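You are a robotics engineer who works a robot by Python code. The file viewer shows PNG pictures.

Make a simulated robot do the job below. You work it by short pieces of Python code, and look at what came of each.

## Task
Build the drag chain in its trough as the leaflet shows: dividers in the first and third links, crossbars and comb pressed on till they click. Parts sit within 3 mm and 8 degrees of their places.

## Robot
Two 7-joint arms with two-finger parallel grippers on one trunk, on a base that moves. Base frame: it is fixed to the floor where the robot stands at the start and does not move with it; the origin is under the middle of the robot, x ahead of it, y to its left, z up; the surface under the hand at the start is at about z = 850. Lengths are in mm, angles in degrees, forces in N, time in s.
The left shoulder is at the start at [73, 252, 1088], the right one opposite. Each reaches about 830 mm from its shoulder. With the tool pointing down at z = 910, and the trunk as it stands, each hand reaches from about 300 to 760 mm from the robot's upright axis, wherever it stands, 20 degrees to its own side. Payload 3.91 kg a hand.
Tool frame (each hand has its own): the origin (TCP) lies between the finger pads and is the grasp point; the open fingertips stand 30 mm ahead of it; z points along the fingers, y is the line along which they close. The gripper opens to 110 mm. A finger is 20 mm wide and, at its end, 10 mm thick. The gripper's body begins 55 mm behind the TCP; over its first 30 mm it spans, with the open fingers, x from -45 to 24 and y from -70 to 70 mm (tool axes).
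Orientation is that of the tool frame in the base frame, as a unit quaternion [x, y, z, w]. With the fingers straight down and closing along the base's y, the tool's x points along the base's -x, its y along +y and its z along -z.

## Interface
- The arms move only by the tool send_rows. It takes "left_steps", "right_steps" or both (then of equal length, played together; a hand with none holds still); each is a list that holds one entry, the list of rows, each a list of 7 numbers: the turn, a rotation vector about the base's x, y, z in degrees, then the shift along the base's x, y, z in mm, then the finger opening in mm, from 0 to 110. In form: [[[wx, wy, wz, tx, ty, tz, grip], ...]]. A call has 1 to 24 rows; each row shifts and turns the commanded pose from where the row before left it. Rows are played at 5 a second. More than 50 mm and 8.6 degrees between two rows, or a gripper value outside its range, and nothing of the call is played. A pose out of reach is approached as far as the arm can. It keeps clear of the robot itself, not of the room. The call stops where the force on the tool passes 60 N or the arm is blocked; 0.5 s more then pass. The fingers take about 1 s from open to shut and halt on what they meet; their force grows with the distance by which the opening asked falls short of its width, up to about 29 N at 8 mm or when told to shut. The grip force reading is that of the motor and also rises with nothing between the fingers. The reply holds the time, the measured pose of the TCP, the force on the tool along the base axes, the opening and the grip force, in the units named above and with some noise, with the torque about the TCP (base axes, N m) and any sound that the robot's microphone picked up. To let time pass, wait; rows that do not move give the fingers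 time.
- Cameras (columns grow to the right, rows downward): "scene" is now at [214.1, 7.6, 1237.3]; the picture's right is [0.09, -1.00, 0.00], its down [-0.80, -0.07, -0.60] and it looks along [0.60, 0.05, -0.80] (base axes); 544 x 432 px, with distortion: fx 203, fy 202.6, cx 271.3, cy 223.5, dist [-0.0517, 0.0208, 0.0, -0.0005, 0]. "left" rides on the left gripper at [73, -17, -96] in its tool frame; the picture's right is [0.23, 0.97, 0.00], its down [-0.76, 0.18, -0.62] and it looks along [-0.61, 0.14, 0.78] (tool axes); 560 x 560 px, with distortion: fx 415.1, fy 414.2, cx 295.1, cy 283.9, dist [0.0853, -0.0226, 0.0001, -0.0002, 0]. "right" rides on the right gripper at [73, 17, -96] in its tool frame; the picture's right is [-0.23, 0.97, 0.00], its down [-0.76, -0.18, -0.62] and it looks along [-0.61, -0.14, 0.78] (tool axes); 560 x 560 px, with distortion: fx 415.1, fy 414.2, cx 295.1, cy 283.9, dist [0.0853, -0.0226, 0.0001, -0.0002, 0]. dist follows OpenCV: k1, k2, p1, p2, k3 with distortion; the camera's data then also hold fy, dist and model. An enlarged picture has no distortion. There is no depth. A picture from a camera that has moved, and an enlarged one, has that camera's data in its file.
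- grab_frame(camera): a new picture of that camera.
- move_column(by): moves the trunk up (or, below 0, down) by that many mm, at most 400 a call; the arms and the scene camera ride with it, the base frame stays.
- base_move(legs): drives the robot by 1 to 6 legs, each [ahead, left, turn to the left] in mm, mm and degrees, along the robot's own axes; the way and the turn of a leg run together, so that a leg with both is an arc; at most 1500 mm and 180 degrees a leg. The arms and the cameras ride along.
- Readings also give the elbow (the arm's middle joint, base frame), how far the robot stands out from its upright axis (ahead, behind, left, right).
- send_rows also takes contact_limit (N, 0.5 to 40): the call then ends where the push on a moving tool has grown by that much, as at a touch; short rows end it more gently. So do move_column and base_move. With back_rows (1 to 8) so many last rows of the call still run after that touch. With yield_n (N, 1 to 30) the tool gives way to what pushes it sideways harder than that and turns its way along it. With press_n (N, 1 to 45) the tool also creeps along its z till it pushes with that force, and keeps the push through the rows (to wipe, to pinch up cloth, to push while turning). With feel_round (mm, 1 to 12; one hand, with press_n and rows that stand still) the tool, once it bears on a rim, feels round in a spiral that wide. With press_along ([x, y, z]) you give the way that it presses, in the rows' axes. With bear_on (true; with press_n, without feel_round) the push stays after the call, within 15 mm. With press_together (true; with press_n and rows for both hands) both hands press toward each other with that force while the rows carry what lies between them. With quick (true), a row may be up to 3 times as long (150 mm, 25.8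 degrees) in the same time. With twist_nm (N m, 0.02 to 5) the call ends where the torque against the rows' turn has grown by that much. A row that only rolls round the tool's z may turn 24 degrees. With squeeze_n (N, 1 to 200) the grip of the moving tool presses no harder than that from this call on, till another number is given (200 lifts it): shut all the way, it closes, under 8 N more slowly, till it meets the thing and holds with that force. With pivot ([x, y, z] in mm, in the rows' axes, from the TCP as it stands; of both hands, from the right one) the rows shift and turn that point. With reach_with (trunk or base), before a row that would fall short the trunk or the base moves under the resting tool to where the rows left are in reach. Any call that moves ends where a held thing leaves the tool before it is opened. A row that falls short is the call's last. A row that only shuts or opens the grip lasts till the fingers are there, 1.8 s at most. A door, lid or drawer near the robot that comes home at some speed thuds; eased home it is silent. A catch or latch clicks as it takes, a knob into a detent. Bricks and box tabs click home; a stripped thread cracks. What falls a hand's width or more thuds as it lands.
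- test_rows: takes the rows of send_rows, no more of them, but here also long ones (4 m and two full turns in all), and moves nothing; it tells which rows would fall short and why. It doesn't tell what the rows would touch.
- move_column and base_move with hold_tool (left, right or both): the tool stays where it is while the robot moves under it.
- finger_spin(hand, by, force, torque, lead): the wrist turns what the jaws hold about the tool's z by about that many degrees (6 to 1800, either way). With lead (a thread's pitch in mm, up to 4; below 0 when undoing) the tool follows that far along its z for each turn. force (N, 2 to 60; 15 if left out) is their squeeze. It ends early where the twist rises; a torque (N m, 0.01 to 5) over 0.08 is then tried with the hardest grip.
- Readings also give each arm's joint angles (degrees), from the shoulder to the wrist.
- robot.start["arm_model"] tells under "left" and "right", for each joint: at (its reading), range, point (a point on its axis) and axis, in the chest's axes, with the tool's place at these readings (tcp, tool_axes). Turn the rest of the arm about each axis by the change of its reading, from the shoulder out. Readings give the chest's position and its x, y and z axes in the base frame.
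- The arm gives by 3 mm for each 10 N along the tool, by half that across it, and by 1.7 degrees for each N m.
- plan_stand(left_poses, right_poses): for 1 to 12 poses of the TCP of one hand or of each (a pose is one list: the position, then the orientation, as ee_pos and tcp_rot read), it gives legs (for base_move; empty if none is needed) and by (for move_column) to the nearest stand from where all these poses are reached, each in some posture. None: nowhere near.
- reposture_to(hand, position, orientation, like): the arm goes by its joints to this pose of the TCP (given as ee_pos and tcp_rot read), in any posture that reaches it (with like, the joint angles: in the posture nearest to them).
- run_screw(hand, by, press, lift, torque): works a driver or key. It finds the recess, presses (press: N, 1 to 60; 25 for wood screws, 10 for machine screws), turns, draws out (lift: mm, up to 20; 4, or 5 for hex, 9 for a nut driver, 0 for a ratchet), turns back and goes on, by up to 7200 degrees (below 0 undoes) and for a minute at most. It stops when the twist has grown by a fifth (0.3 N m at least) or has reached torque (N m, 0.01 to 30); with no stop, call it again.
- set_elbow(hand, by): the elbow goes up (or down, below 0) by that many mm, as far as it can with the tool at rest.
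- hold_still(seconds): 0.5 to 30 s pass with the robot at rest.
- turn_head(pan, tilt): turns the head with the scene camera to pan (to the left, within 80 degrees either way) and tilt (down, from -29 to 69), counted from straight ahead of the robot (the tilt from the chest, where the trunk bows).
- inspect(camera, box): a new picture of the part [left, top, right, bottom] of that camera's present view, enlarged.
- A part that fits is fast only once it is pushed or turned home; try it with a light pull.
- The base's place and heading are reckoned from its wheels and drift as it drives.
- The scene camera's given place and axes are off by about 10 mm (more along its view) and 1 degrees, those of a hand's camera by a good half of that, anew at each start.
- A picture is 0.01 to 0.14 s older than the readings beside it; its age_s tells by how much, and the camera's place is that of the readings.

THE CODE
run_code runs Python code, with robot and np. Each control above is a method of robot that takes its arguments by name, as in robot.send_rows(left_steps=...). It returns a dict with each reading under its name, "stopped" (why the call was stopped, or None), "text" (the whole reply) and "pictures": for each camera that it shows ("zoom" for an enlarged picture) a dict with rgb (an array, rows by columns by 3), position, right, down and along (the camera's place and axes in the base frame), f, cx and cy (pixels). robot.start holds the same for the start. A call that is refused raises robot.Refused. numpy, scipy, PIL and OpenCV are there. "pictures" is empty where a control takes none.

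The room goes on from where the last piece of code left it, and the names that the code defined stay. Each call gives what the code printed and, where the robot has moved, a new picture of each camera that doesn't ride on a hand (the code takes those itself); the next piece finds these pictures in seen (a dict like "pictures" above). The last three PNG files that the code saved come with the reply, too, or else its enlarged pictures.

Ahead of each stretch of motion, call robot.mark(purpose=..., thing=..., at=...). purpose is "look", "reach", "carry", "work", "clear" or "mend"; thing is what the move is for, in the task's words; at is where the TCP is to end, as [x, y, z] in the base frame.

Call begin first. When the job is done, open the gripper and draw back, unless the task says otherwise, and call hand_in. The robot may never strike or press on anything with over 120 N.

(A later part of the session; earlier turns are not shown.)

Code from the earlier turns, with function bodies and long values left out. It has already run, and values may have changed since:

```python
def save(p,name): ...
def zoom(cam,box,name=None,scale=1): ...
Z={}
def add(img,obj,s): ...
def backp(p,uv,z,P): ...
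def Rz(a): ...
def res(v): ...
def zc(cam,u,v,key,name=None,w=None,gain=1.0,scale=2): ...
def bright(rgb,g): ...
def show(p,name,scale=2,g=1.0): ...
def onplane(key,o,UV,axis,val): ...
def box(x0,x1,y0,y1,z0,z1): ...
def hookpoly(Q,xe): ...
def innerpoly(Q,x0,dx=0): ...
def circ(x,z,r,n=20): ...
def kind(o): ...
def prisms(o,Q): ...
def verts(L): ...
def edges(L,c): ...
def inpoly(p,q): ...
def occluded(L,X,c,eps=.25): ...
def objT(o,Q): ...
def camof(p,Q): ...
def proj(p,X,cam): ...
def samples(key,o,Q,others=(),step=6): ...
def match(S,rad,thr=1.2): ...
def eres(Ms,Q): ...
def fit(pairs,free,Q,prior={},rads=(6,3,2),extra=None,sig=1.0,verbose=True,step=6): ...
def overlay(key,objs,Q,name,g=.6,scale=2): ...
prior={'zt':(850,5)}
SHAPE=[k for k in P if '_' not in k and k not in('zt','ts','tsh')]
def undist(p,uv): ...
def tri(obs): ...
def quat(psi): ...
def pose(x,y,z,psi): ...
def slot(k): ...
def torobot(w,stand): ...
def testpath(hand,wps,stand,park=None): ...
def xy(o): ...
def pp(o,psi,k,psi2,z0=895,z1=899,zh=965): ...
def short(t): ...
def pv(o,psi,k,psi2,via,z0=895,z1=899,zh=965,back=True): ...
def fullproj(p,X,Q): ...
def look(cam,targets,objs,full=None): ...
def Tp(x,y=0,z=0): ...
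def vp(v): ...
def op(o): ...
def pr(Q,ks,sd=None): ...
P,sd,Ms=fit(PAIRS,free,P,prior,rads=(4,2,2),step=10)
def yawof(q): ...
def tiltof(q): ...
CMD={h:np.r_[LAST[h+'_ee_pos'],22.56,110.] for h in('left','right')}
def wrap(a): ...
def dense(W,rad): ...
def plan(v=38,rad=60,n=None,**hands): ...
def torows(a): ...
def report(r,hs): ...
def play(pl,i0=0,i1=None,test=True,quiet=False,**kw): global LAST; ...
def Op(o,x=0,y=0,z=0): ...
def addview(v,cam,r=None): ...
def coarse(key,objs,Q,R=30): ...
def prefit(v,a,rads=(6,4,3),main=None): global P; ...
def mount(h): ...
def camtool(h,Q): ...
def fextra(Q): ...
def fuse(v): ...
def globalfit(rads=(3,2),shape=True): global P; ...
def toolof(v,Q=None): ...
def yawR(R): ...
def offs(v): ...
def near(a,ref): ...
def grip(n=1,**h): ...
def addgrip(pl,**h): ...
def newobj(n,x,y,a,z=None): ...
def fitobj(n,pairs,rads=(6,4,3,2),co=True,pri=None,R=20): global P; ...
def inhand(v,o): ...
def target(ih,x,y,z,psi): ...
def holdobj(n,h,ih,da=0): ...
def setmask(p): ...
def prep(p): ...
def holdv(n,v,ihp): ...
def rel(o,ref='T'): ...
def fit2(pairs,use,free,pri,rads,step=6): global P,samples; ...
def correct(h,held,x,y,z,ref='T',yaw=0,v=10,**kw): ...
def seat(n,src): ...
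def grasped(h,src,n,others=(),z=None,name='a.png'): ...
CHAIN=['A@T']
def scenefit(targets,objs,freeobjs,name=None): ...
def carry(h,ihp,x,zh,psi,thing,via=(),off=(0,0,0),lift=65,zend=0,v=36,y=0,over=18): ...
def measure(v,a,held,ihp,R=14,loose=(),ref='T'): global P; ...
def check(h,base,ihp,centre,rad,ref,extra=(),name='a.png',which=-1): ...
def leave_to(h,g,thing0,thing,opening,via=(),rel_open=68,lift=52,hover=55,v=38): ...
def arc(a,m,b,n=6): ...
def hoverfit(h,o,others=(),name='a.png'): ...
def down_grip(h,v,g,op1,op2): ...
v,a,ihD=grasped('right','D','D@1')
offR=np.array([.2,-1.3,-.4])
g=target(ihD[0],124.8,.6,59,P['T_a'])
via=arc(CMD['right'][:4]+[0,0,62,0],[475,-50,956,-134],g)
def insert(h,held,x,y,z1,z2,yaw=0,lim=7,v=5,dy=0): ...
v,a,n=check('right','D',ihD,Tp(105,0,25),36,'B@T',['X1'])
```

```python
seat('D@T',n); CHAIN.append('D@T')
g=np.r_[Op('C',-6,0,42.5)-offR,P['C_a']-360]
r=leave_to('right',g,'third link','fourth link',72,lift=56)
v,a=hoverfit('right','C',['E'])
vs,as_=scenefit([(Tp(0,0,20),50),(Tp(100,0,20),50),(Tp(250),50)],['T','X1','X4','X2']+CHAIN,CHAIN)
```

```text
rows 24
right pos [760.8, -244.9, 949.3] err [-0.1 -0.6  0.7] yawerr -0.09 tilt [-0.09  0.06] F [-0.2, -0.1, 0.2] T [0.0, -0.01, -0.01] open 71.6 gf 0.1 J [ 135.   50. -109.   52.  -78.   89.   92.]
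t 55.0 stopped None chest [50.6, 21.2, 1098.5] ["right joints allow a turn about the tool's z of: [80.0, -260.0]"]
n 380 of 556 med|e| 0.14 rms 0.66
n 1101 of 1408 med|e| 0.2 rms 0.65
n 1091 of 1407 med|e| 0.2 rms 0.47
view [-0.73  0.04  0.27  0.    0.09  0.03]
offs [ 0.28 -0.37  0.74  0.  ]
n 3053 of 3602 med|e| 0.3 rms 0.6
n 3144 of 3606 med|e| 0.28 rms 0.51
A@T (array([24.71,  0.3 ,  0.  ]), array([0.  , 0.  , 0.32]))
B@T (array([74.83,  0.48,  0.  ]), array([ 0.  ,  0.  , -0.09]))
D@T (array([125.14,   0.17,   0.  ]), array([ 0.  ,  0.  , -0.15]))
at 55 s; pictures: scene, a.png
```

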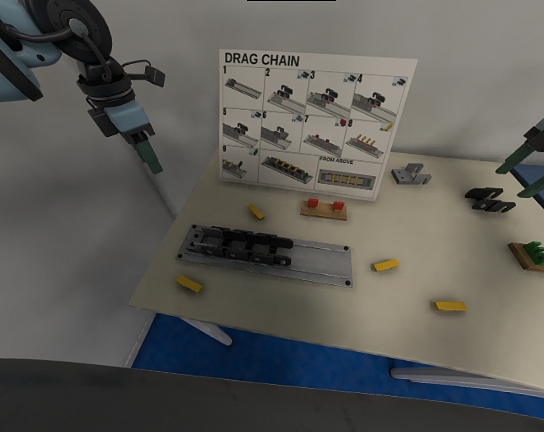

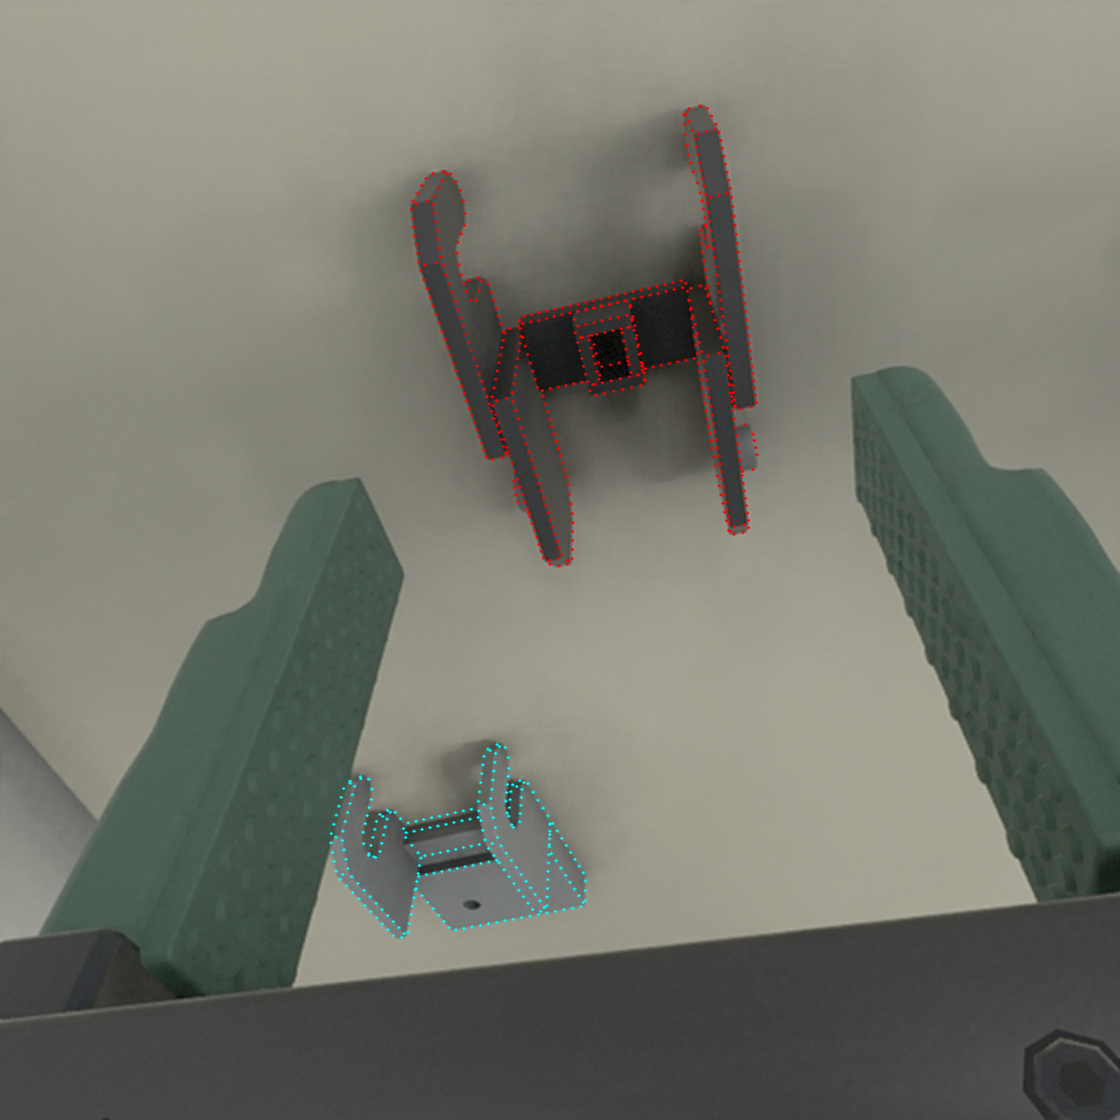

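```python
zc('right',228,420,'Ezoom','b.png',w=150,gain=.8); Z['Ezoom']['view']=v; overlay('Ezoom',['E'],P,'b.png',g=.8)
r=down_grip('right',v,np.r_[Op('C',-6,0,42.5),P['C_a']],66,47)
v,a,ihC=grasped('right','C','C@1',name=None)
assert 51<r['right_opening']<54 and np.abs(ihC[1]).max()<1 and abs(ihC[0][0]-6)<2
offR=np.array([.6,-1.4,-.3])
r=carry('right',ihC,175,40,P['T_a']-.1-ihC[1][2],'fourth link',off=offR,y=.1,lift=62)
v,a,n=check('right','C',ihC,Tp(150,0,30),34,'D@T',['X2'])
```

```text
right pos [761.0, -246.1, 892.7] err [ 0.2 -0.9  0.2] yawerr 0.13 tilt [-0.13 -0.19] F [-0.1, 0.3, -0.6] T [0.01, 0.0, 0.01] open 52.3 gf 17.0 J [ 129.   51. -109.   54.  -79.   83.   92.]
t 57.4 stopped None chest [50.7, 21.3, 1098.5] ["right joints allow a turn about the tool's z of: [80.0, -260.0]"]
n 350 of 507 med|e| 0.15 rms 0.5
C@1_x=759.56(0.04) C@1_y=-241.13(0.07) C@1_a=111.55(0.05) C@1_z=851.21(0.09) C@1_rx=0.15(0.10) C@1_ry=0.18(0.13)
n 1064 of 1435 med|e| 0.19 rms 0.47
C@1_x=759.49(0.02) C@1_y=-241.07(0.03) C@1_a=111.55(0.02) C@1_z=851.16(0.03) C@1_rx=0.11(0.04) C@1_ry=0.14(0.05)
offs [ 0.94 -0.96  0.59  0.13] inhand (array([  5.66,   0.31, -41.89]), array([ 0.23, -0.02,  0.05]))
rows 25
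right pos [596.4, -75.3, 955.4] err [ 0.2 -2.2  0.9] yawerr -0.05 tilt [ 0.03 -0.34] F [-0.3, -0.4, -1.1] T [-0.01, -0.01, 0.0] open 52.3 gf 17.8 J [ 139.   53. -106.  101.  -79.   87.   60.]
t 60.3 stopped None chest [51.3, 22.8, 1099.7] ["right joints allow a turn about the tool's z of: [110.0, -230.0]"]
right pos [391.2, 139.8, 937.9] err [ 0.9 -2.4  1.4] yawerr 0.03 tilt [ 0. -0.] F [0.7, -0.3, -0.3] T [0.03, -0.02, 0.0] open 52.3 gf 17.4 J [133.  18. -96. 111. -80.  84.   6.]
t 63.3 stopped None chest [50.6, 20.5, 1097.5] ["right joints allow a turn about the tool's z of: [190.0, -180.0]"]
n 533 of 913 med|e| 0.34 rms 1.02
n 1392 of 1902 med|e| 0.4 rms 0.93
n 1362 of 1903 med|e| 0.38 rms 0.7
view [ 0.21 -0.19  0.18  0.03  0.08  0.02]
D@T (array([125.13,   0.17,   0.  ]), array([ 0.  ,  0.  , -0.15]))
n 835 of 1115 med|e| 0.26 rms 0.64
in hand (array([  5.67,   0.3 , -41.83]), array([ 0.24, -0.01,  0.05])) 
rel T (array([175.66,   0.01,  41.22]), array([ 0.28,  0.01, -0.02])) rel D@T (array([50.53, -0.03, 41.22]), array([0.28, 0.01, 0.12]))
offs [ 0.69 -2.07  0.87  0.07]
at 63 s; pictures: scene, b.png, a.png
```

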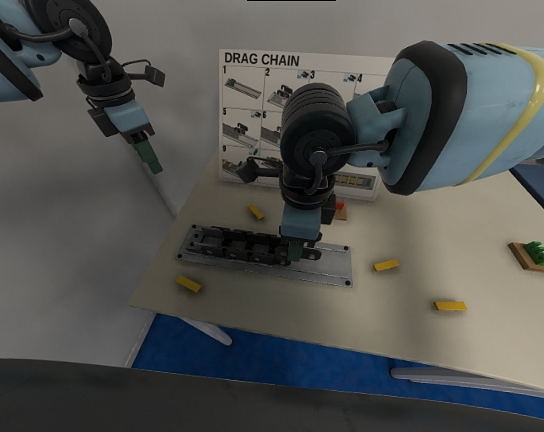

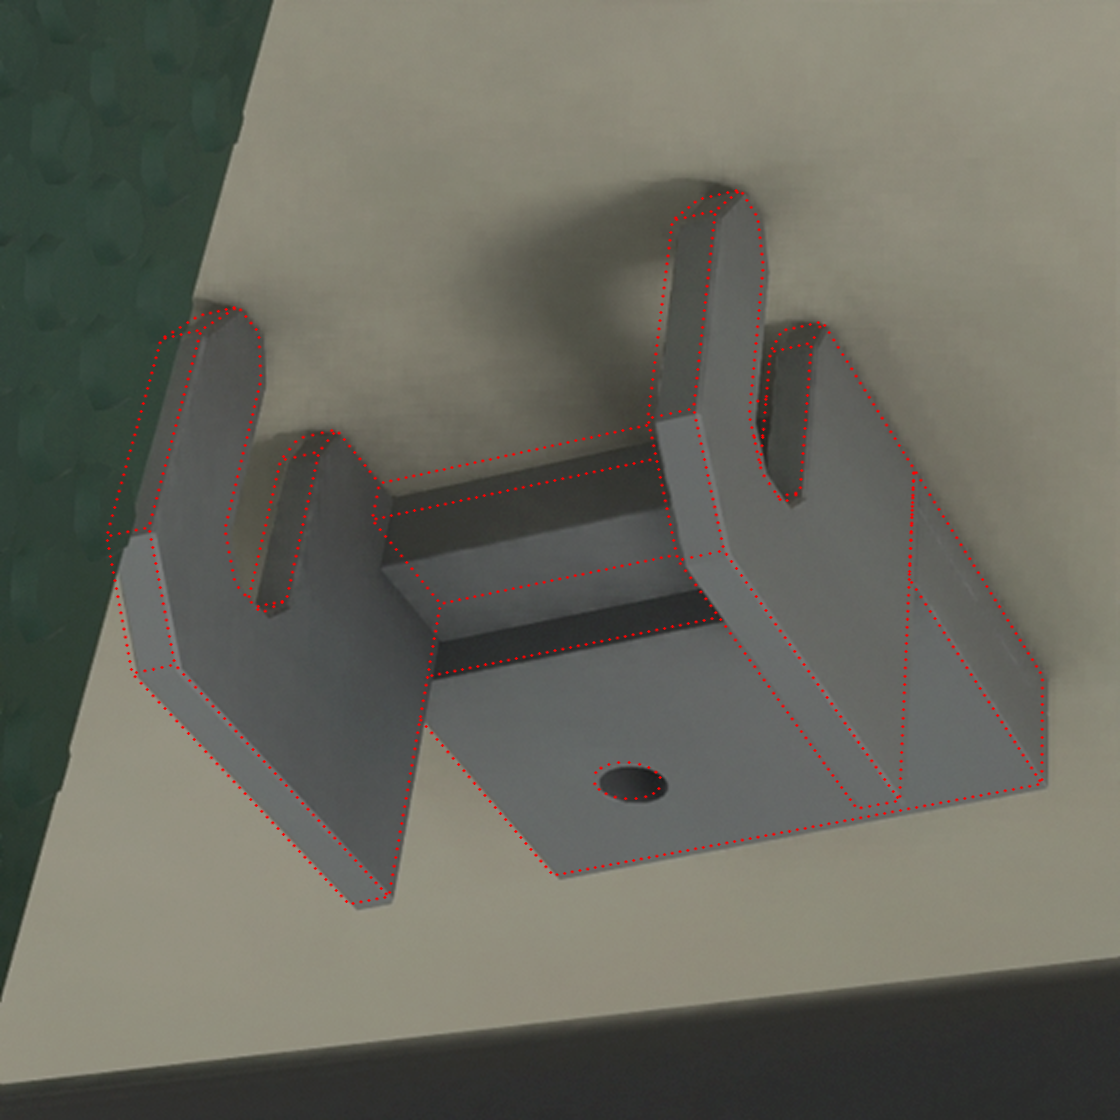

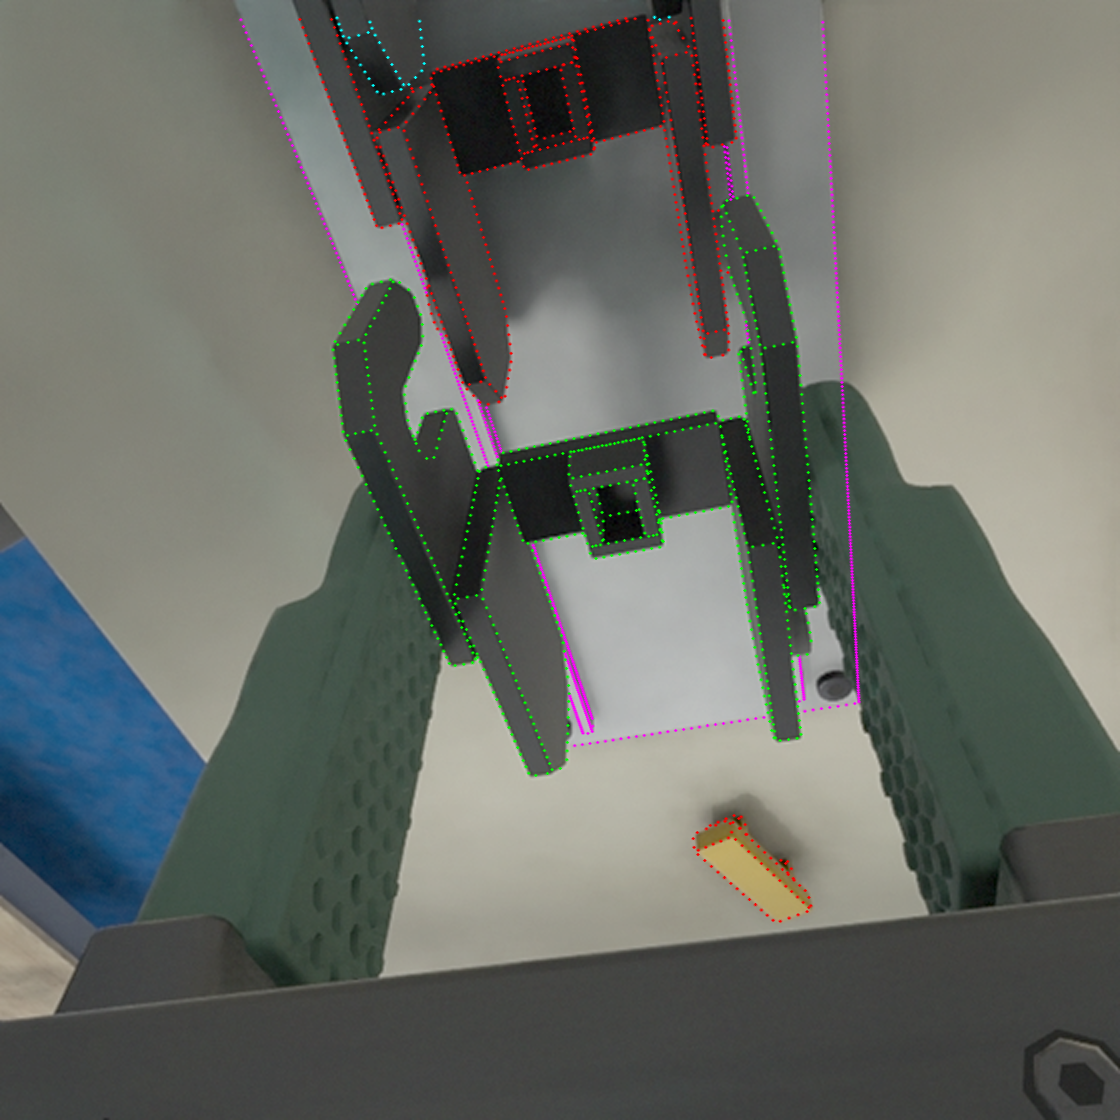

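```python
_prisms0=prisms
P.update(ew=6,ewz=8); prior['ew']=(6,1); prior['ewz']=(8,1); SHAPE.append('ewz')
def prisms(o,Q):
    L=_prisms0(o,Q)
    if kind(o)=='E': L[3]=box(-Q['ew'],Q['xe'],-Q['yo1'],Q['yo1'],0,Q['ewz'])
    return L
r=insert('right',n,175.05,.03,36.5,-.6,yaw=-.05,dy=-.2)
v,a,n=check('right','C',ihC,Tp(155,0,25),36,'D@T',[])
```

```text
corr [-0.16  0.59 -4.72] -0.03
right pos [389.2, 141.5, 896.4] err [-0.7 -1.2  1.7] yawerr 0.06 tilt [0.07 0.09] F [0.8, -0.4, 1.2] T [-0.02, 0.06, -0.02] open 52.3 gf 17.5 J [ 130.   18. -100.  111.  -84.   80.    8.]
t 65.6 stopped None chest [50.5, 20.7, 1097.3] ["right joints allow a turn about the tool's z of: [190.0, -180.0]"]
n 676 of 1106 med|e| 0.49 rms 1.0
n 1438 of 2036 med|e| 0.8 rms 1.28
n 1383 of 1970 med|e| 0.36 rms 0.73
view [ 0.88 -0.25  0.19 -0.14 -0.07  0.08]
D@T (array([125.02,  -0.23,   0.  ]), array([ 0.  ,  0.  , -0.51]))
n 826 of 1089 med|e| 0.25 rms 0.61
in hand (array([  5.7 ,   0.35, -41.88]), array([0.31, 0.03, 0.01])) 
rel T (array([174.83,  -0.49,   0.31]), array([ 0.29, -0.04, -0.21])) rel D@T (array([49.81,  0.19,  0.31]), array([ 0.29, -0.04,  0.3 ]))
offs [ 0.29 -1.86  1.81 -0.04]
at 66 s; pictures: scene, a.png
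```

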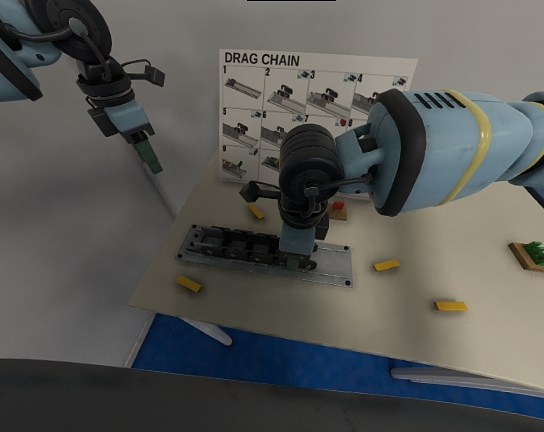

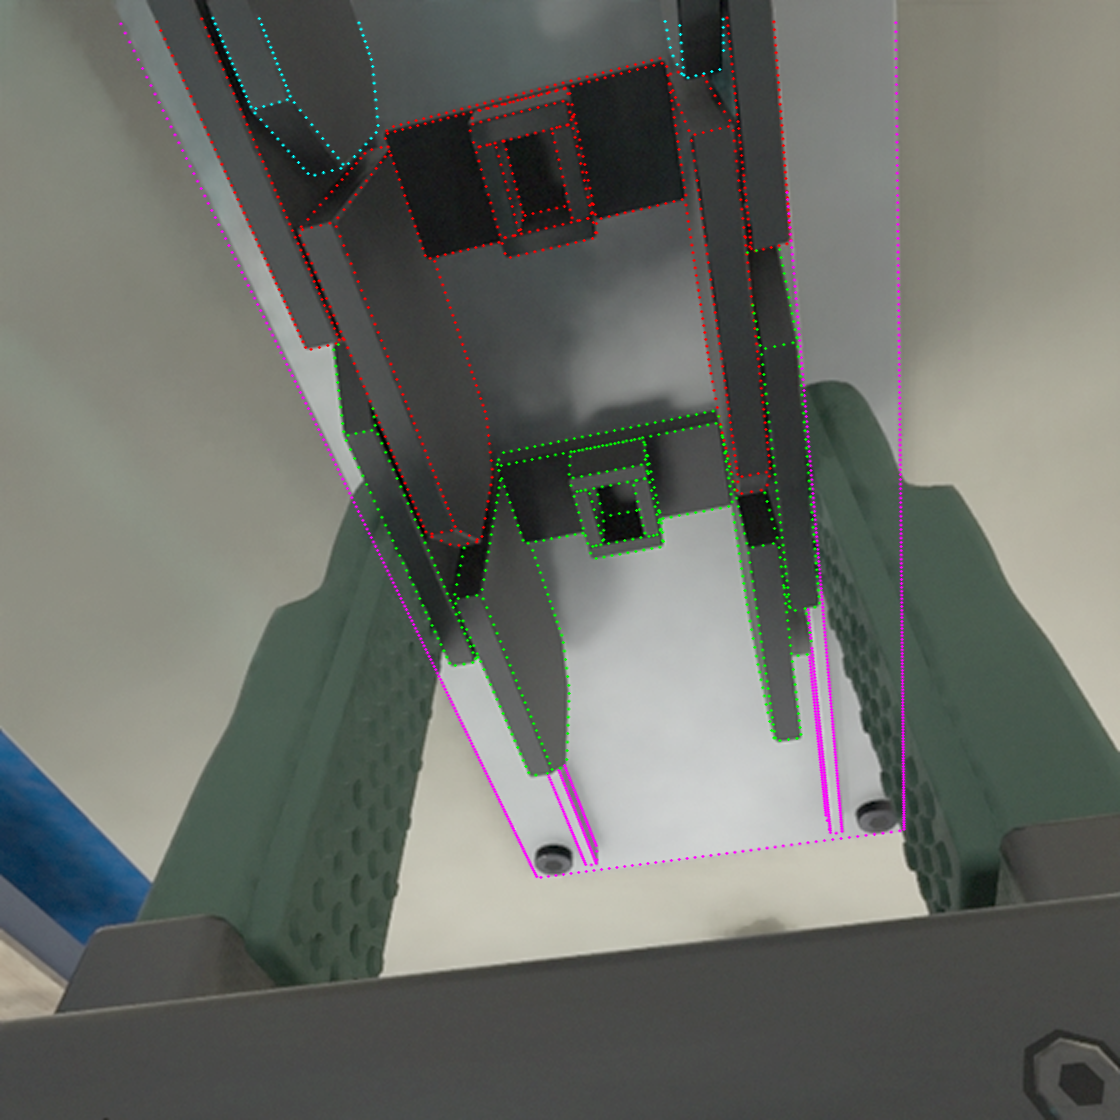

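```python
seat('C@T',n); CHAIN.append('C@T')
g=np.r_[Op('E',-4.5,0,41.5)-[.6,-.8,.5],P['E_a']-360]
via=arc(CMD['right'][:4]+[0,0,56,0],np.r_[Tp(410,105)[:2],952,-168],g+[0,0,50,0])
print(np.array([objT('T',P)[0].T@(q[:3]-Tp(0)) for q in via]).round())
r=leave_to('right',g,'fourth link','end piece',72,via=via,lift=56,hover=50)
v,a=hoverfit('right','E',[])
vs,as_=scenefit([(Tp(0,0,20),50),(Tp(100,0,20),50),(Tp(210),70)],['T','X1','X4','X2']+CHAIN,CHAIN)
```

```text
[[268.  24.  98.]
 [349.  59.  99.]
 [410. 105.  98.]
 [452. 162.  96.]
 [474. 230.  92.]]
rows 24
right pos [779.0, -61.6, 942.7] err [ 0.5 -2.8  1. ] yawerr -0.19 tilt [-0.14  0.22] F [-0.3, -0.3, 0.3] T [0.0, -0.01, -0.01] open 71.3 gf 0.0 J [ 129.   24. -107.   31.  -75.   90.   91.]
t 71.5 stopped None chest [51.1, 22.7, 1099.1] ["right joints allow a turn about the tool's z of: [80.0, -260.0]"]
n 207 of 266 med|e| 0.27 rms 0.73
n 754 of 944 med|e| 0.27 rms 0.74
n 720 of 944 med|e| 0.24 rms 0.56
view [-0.38  1.28  0.99  0.14  0.12  0.07]
offs [-0.   -1.41  0.68 -0.17]
n 3609 of 4361 med|e| 0.31 rms 0.65
n 3699 of 4360 med|e| 0.26 rms 0.51
A@T (array([24.76,  0.31,  0.  ]), array([0.  , 0.  , 0.28]))
B@T (array([74.85,  0.41,  0.  ]), array([ 0.  ,  0.  , -0.21]))
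D@T (array([124.9 ,  -0.37,   0.  ]), array([ 0.  ,  0.  , -0.44]))
C@T (array([174.63,  -0.73,   0.  ]), array([ 0.  ,  0.  , -0.09]))
at 71 s; pictures: scene, a.png
```

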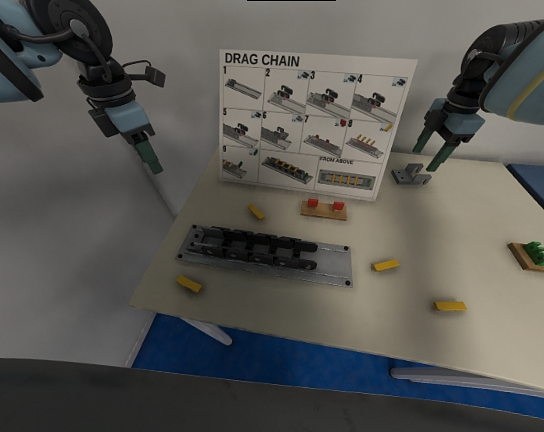

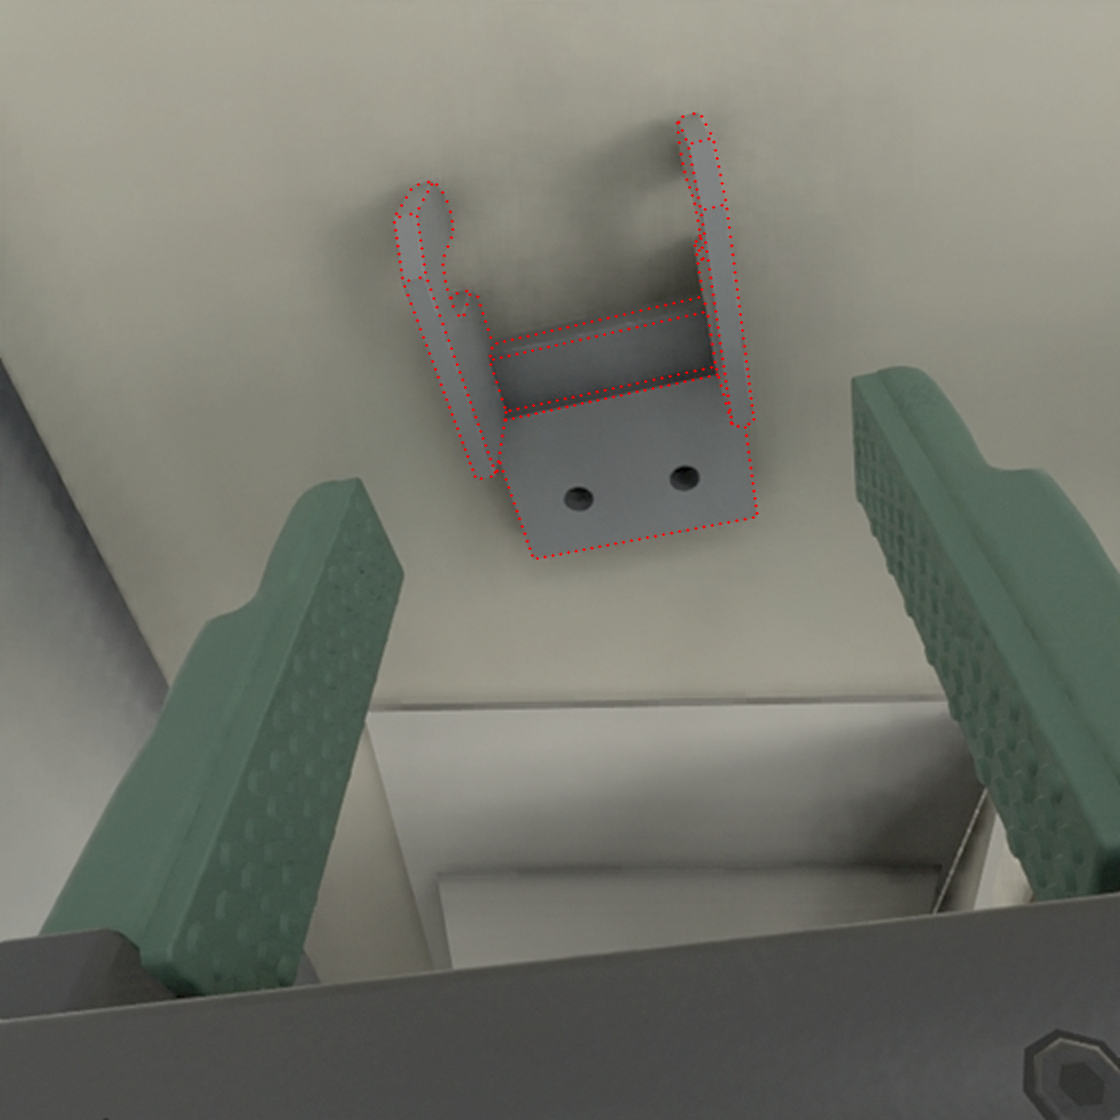

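```python
r=down_grip('right',v,np.r_[Op('E',-4.5,0,41.5),P['E_a']],66,46.5)
v,a,ihE=grasped('right','E','E@1',name='b.png')
assert 51<r['right_opening']<54 and np.abs(ihE[1]).max()<1.5 and abs(ihE[0][0]-4.5)<2.5
offR=np.array([.6,-1.9,.8])
g=target(ihE[0],224.9,-.7,58,P['T_a'])
via=arc(CMD['right'][:4]+[0,0,55,0],np.r_[Tp(415,105)[:2],951,-168],g)
r=carry('right',ihE,224.9,40,P['T_a']-.05-ihE[1][2],'end piece',off=offR,y=-.7,lift=55,via=via)
v,a,n=check('right','E',ihE,Tp(200,0,30),34,'C@T',['X2','X3'])
```

```text
right pos [778.3, -58.8, 891.4] err [-0.8 -0.7 -0.1] yawerr -0.35 tilt [-0.14  0.22] F [0.7, 0.1, 0.2] T [-0.01, 0.02, 0.0] open 52.1 gf 17.5 J [ 124.   24. -107.   31.  -75.   85.   92.]
t 73.8 stopped None chest [51.1, 22.8, 1099.1] ["right joints allow a turn about the tool's z of: [80.0, -260.0]"]
n 285 of 365 med|e| 0.29 rms 0.67
E@1_x=776.75(0.05) E@1_y=-55.80(0.07) E@1_a=116.78(0.07) E@1_z=850.34(0.09) E@1_rx=-0.41(0.12) E@1_ry=-0.03(0.10)
n 796 of 1131 med|e| 0.33 rms 0.62
E@1_x=776.66(0.02) E@1_y=-55.81(0.03) E@1_a=116.81(0.03) E@1_z=850.42(0.04) E@1_rx=-0.41(0.05) E@1_ry=-0.03(0.04)
offs [-0.26 -1.44  0.75 -0.31] inhand (array([  4.42,   0.11, -41.86]), array([-0.57, -0.09, -0.55]))
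rows 24
right pos [405.9, 91.1, 936.8] err [ 0.8 -2.6  1.4] yawerr -0.2 tilt [0.11 0.35] F [0.2, 0.6, -0.5] T [0.03, 0.01, -0.01] open 52.1 gf 17.5 J [134.  27. -97. 118. -80.  83.   4.]
t 79.0 stopped None chest [52.6, 21.0, 1097.7] ["right joints allow a turn about the tool's z of: [180.0, -170.0]"]
n 412 of 667 med|e| 0.33 rms 0.77
n 1183 of 1577 med|e| 0.43 rms 0.96
n 1153 of 1582 med|e| 0.38 rms 0.67
view [-0.5  -0.16  0.31  0.05  0.03 -0.  ]
C@T (array([174.64,  -0.75,   0.  ]), array([ 0.  ,  0.  , -0.22]))
n 589 of 847 med|e| 0.29 rms 0.73
in hand (array([  4.56,   0.06, -42.14]), array([-0.28, -0.08, -0.41])) 
rel T (array([225.22,  -1.19,  39.5 ]), array([-0.54,  0.25, -0.05])) rel C@T (array([50.57, -0.25, 39.5 ]), array([-0.54,  0.24,  0.17]))
offs [ 0.5  -2.36  0.61 -0.14]
at 79 s; pictures: scene, b.png, a.png
```

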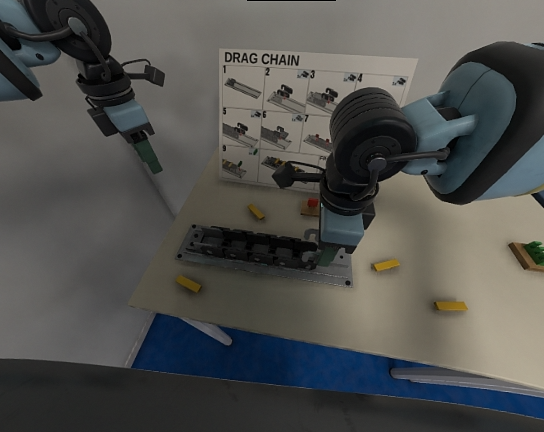

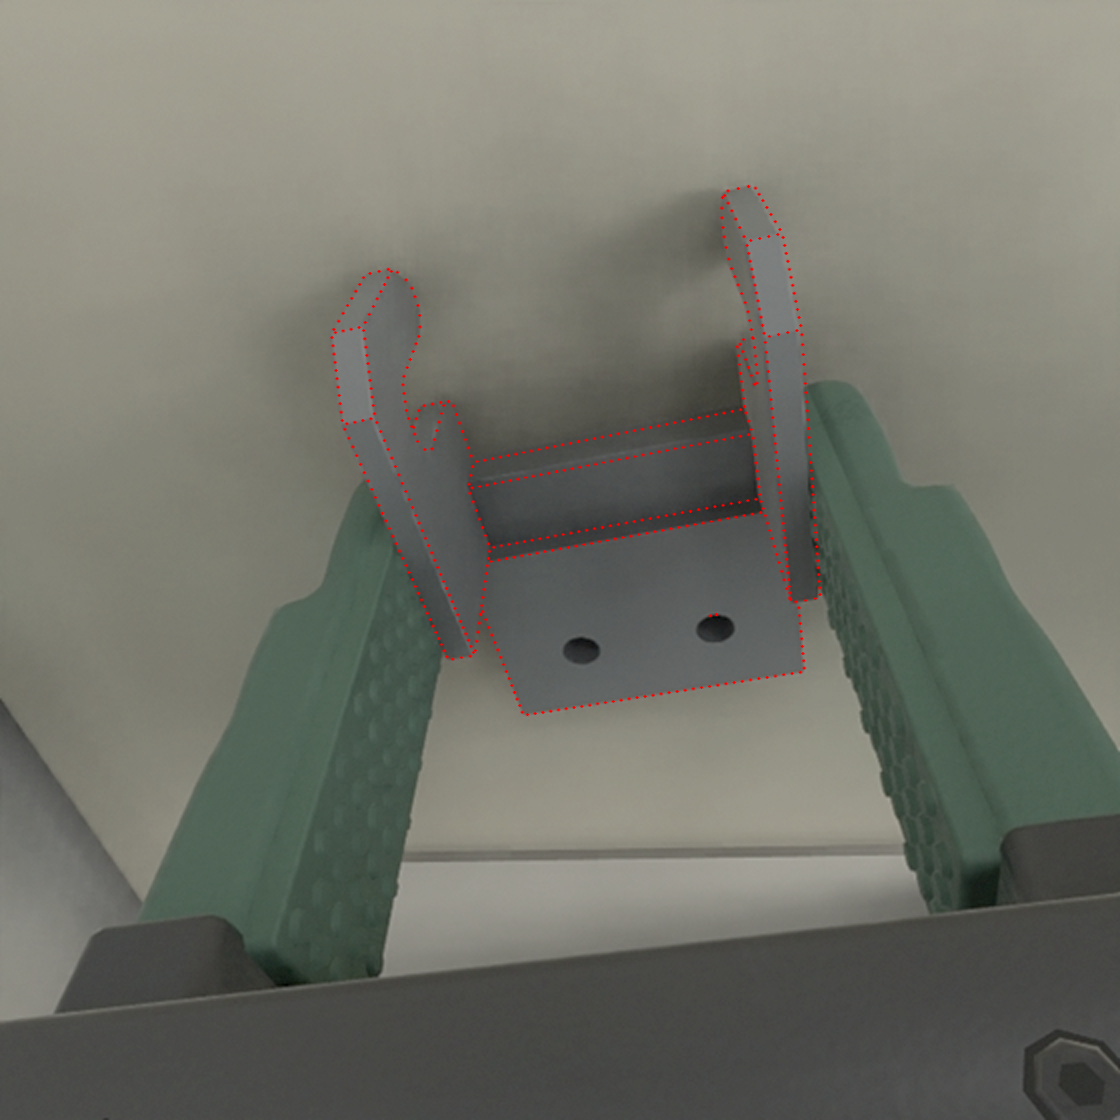

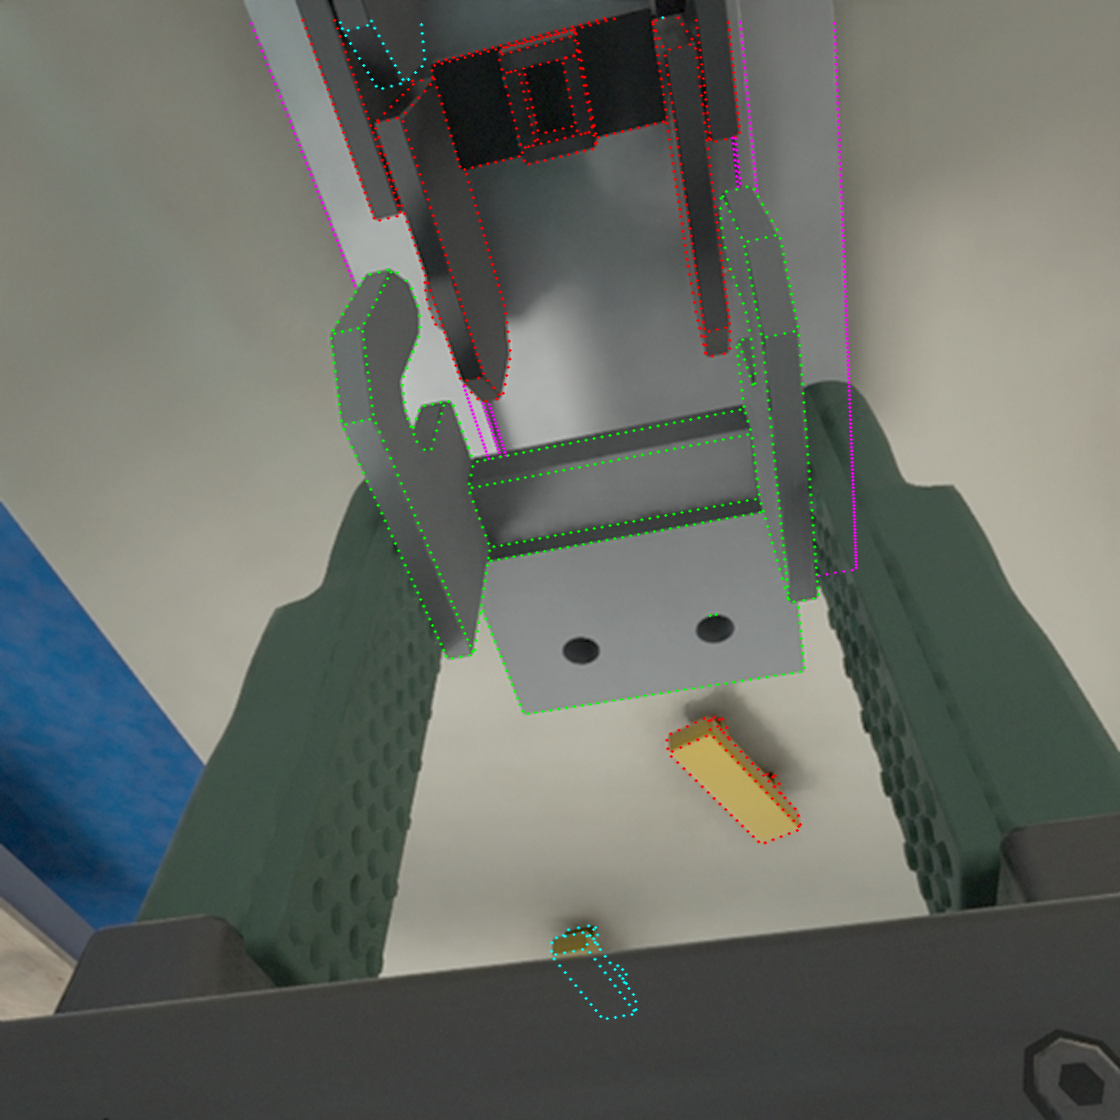

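```python
r=insert('right',n,224.8,-.85,36.5,-.6,yaw=0,dy=.7)
v,a,n=check('right','E',ihE,Tp(220,0,20),45,'C@T',['X2'])
```

```text
corr [ 0.2  0.5 -3. ] 0.05
right pos [405.5, 92.5, 896.9] err [-0.4 -1.9  1.6] yawerr -0.25 tilt [0.27 0.37] F [-0.5, -0.2, 0.7] T [-0.03, -0.01, -0.02] open 52.1 gf 17.0 J [ 131.   27. -101.  118.  -84.   80.    4.]
t 81.4 stopped None chest [51.4, 22.0, 1096.3] ["right joints allow a turn about the tool's z of: [170.0, -170.0]"]
n 616 of 937 med|e| 0.44 rms 0.96
n 1241 of 1770 med|e| 0.45 rms 1.05
n 1190 of 1768 med|e| 0.36 rms 0.83
view [ 0.11 -0.46 -0.26 -0.2   0.02  0.03]
C@T (array([174.71,  -0.73,   0.  ]), array([ 0.  ,  0.  , -0.24]))
n 548 of 753 med|e| 0.39 rms 0.98
in hand (array([  4.57,   0.09, -42.13]), array([-0.21, -0.36, -0.42])) 
rel T (array([224.28,  -0.71,   0.63]), array([-0.49, -0.26, -0.18])) rel C@T (array([49.57,  0.23,  0.63]), array([-0.49, -0.26,  0.06]))
offs [-0.25 -1.88  1.81 -0.31]
at 81 s; pictures: scene, a.png
```

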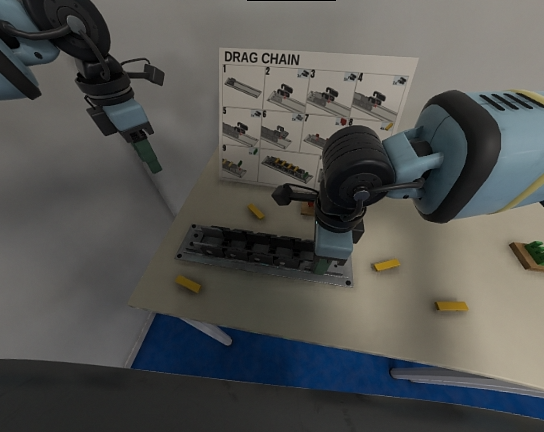

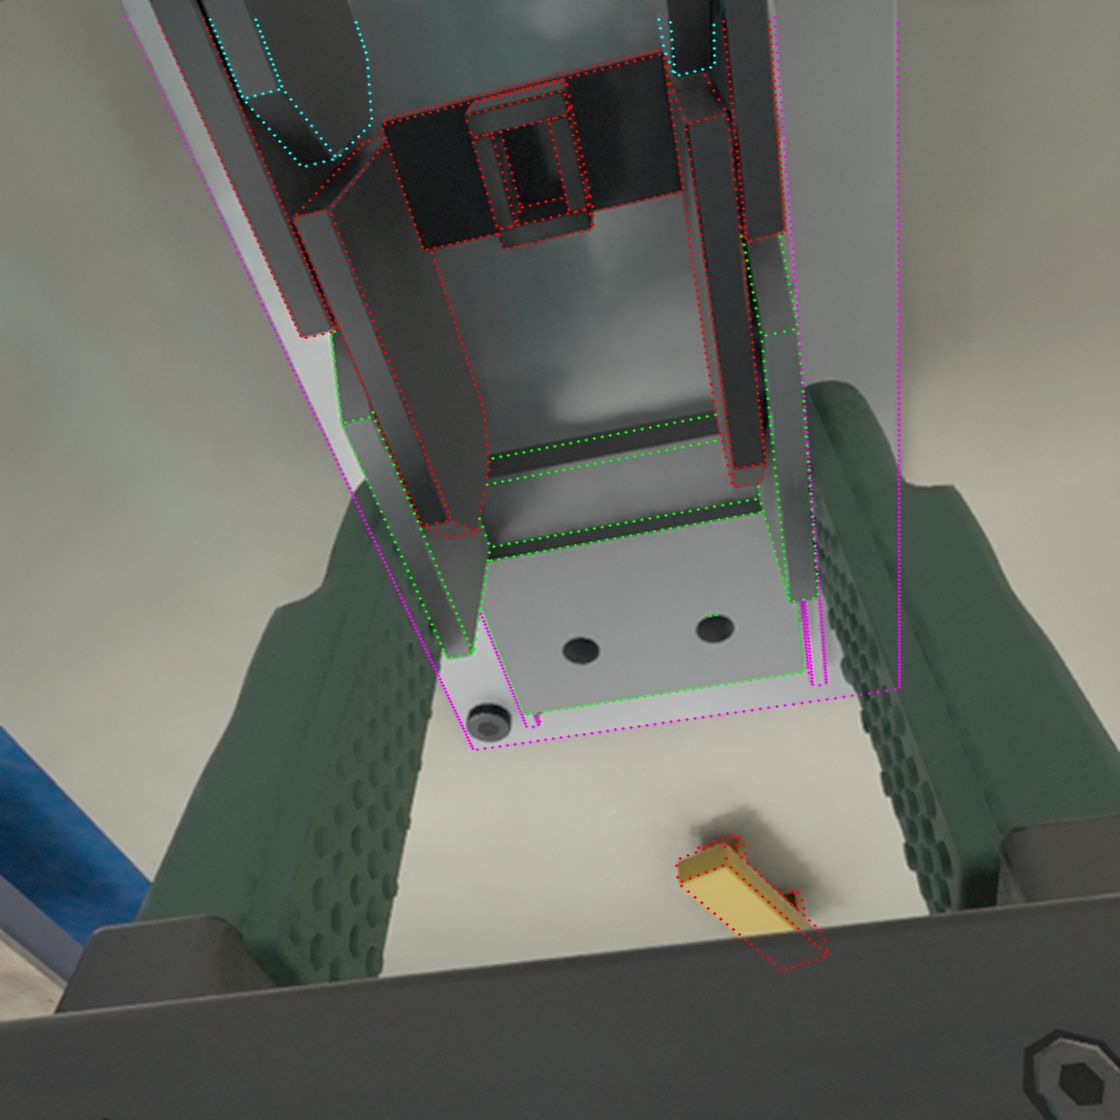

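```python
seat('E@T',n); CHAIN.append('E@T')
P.update(stl=4.95,stw=2.85,stz=7.0)
_prisms1=prisms
def prisms(o,Q):
    L=_prisms1(o,Q)
    if kind(o)=='V': L.append(box(-Q['stl'],Q['stl'],-Q['stw'],Q['stw'],Q['stz'],Q['db']))
    if kind(o)=='S':
        for x in (-30,30): L.append(box(x-8,x+8,-6,6,Q['sz'],Q['sz']+7.8))
    return L
g=np.r_[Op('V1',0,0,57.5)-[.4,-1.5,.8],P['V1_a']]
# reach check of the whole way to the first link
c=CMD['right']; W=[c[:4]+[0,0,55,0],g+[0,0,40,0],g,g+[0,0,45,0],np.r_[Tp(25,0,100),g[3]],np.r_[Tp(25,0,54),g[3]]]
d=np.diff(np.array([c[:4]]+W),axis=0); t=robot.test_rows(right_steps=[[[0,0,float(x[3]),*map(float,x[:3]),20] for x in d]])['text']; print(t)
assert 'every' in t
r=leave_to('right',g,'end piece','first divider',22,lift=52,hover=38)
v,a=hoverfit('right','V1',['S','V2','T'])
vs,as_=scenefit([(Tp(0,0,20),50),(Tp(100,0,20),50),(Tp(220),70)],['T','X1','X4','X2']+CHAIN,CHAIN)
overlay(list(a)[0],a[list(a)[0]],P,'b.png');
```

```text
every row is in reach
rows 7
right pos [532.3, 153.8, 946.2] err [-0.7 -1.5  0.8] yawerr 0.06 tilt [-0.07  0.48] F [0.1, -0.2, 0.4] T [0.0, 0.03, 0.01] open 22.5 gf 0.0 J [132.  18. -98.  84. -79.  87. -21.]
t 83.8 stopped None chest [50.7, 21.7, 1098.3] ["right joints allow a turn about the tool's z of: [210.0, -150.0]"]
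n 763 of 1088 med|e| 0.33 rms 0.72
n 1013 of 1571 med|e| 0.32 rms 0.79
n 1037 of 1570 med|e| 0.3 rms 0.66
view [-0.48 -0.35  0.15 -0.19  0.24 -0.01]
offs [-0.25 -1.72  1.04  0.26]
n 3693 of 4425 med|e| 0.28 rms 0.67
n 3736 of 4427 med|e| 0.25 rms 0.54
A@T (array([24.76,  0.31,  0.  ]), array([0.  , 0.  , 0.27]))
B@T (array([74.89,  0.4 ,  0.  ]), array([ 0.  ,  0.  , -0.18]))
D@T (array([124.92,  -0.41,   0.  ]), array([ 0. ,  0. , -0.4]))
C@T (array([174.63,  -0.72,   0.  ]), array([ 0.  ,  0.  , -0.08]))
E@T (array([224.52,  -0.59,   0.  ]), array([ 0. ,  0. , -0.1]))
at 84 s; pictures: scene, a.png, b.png
```

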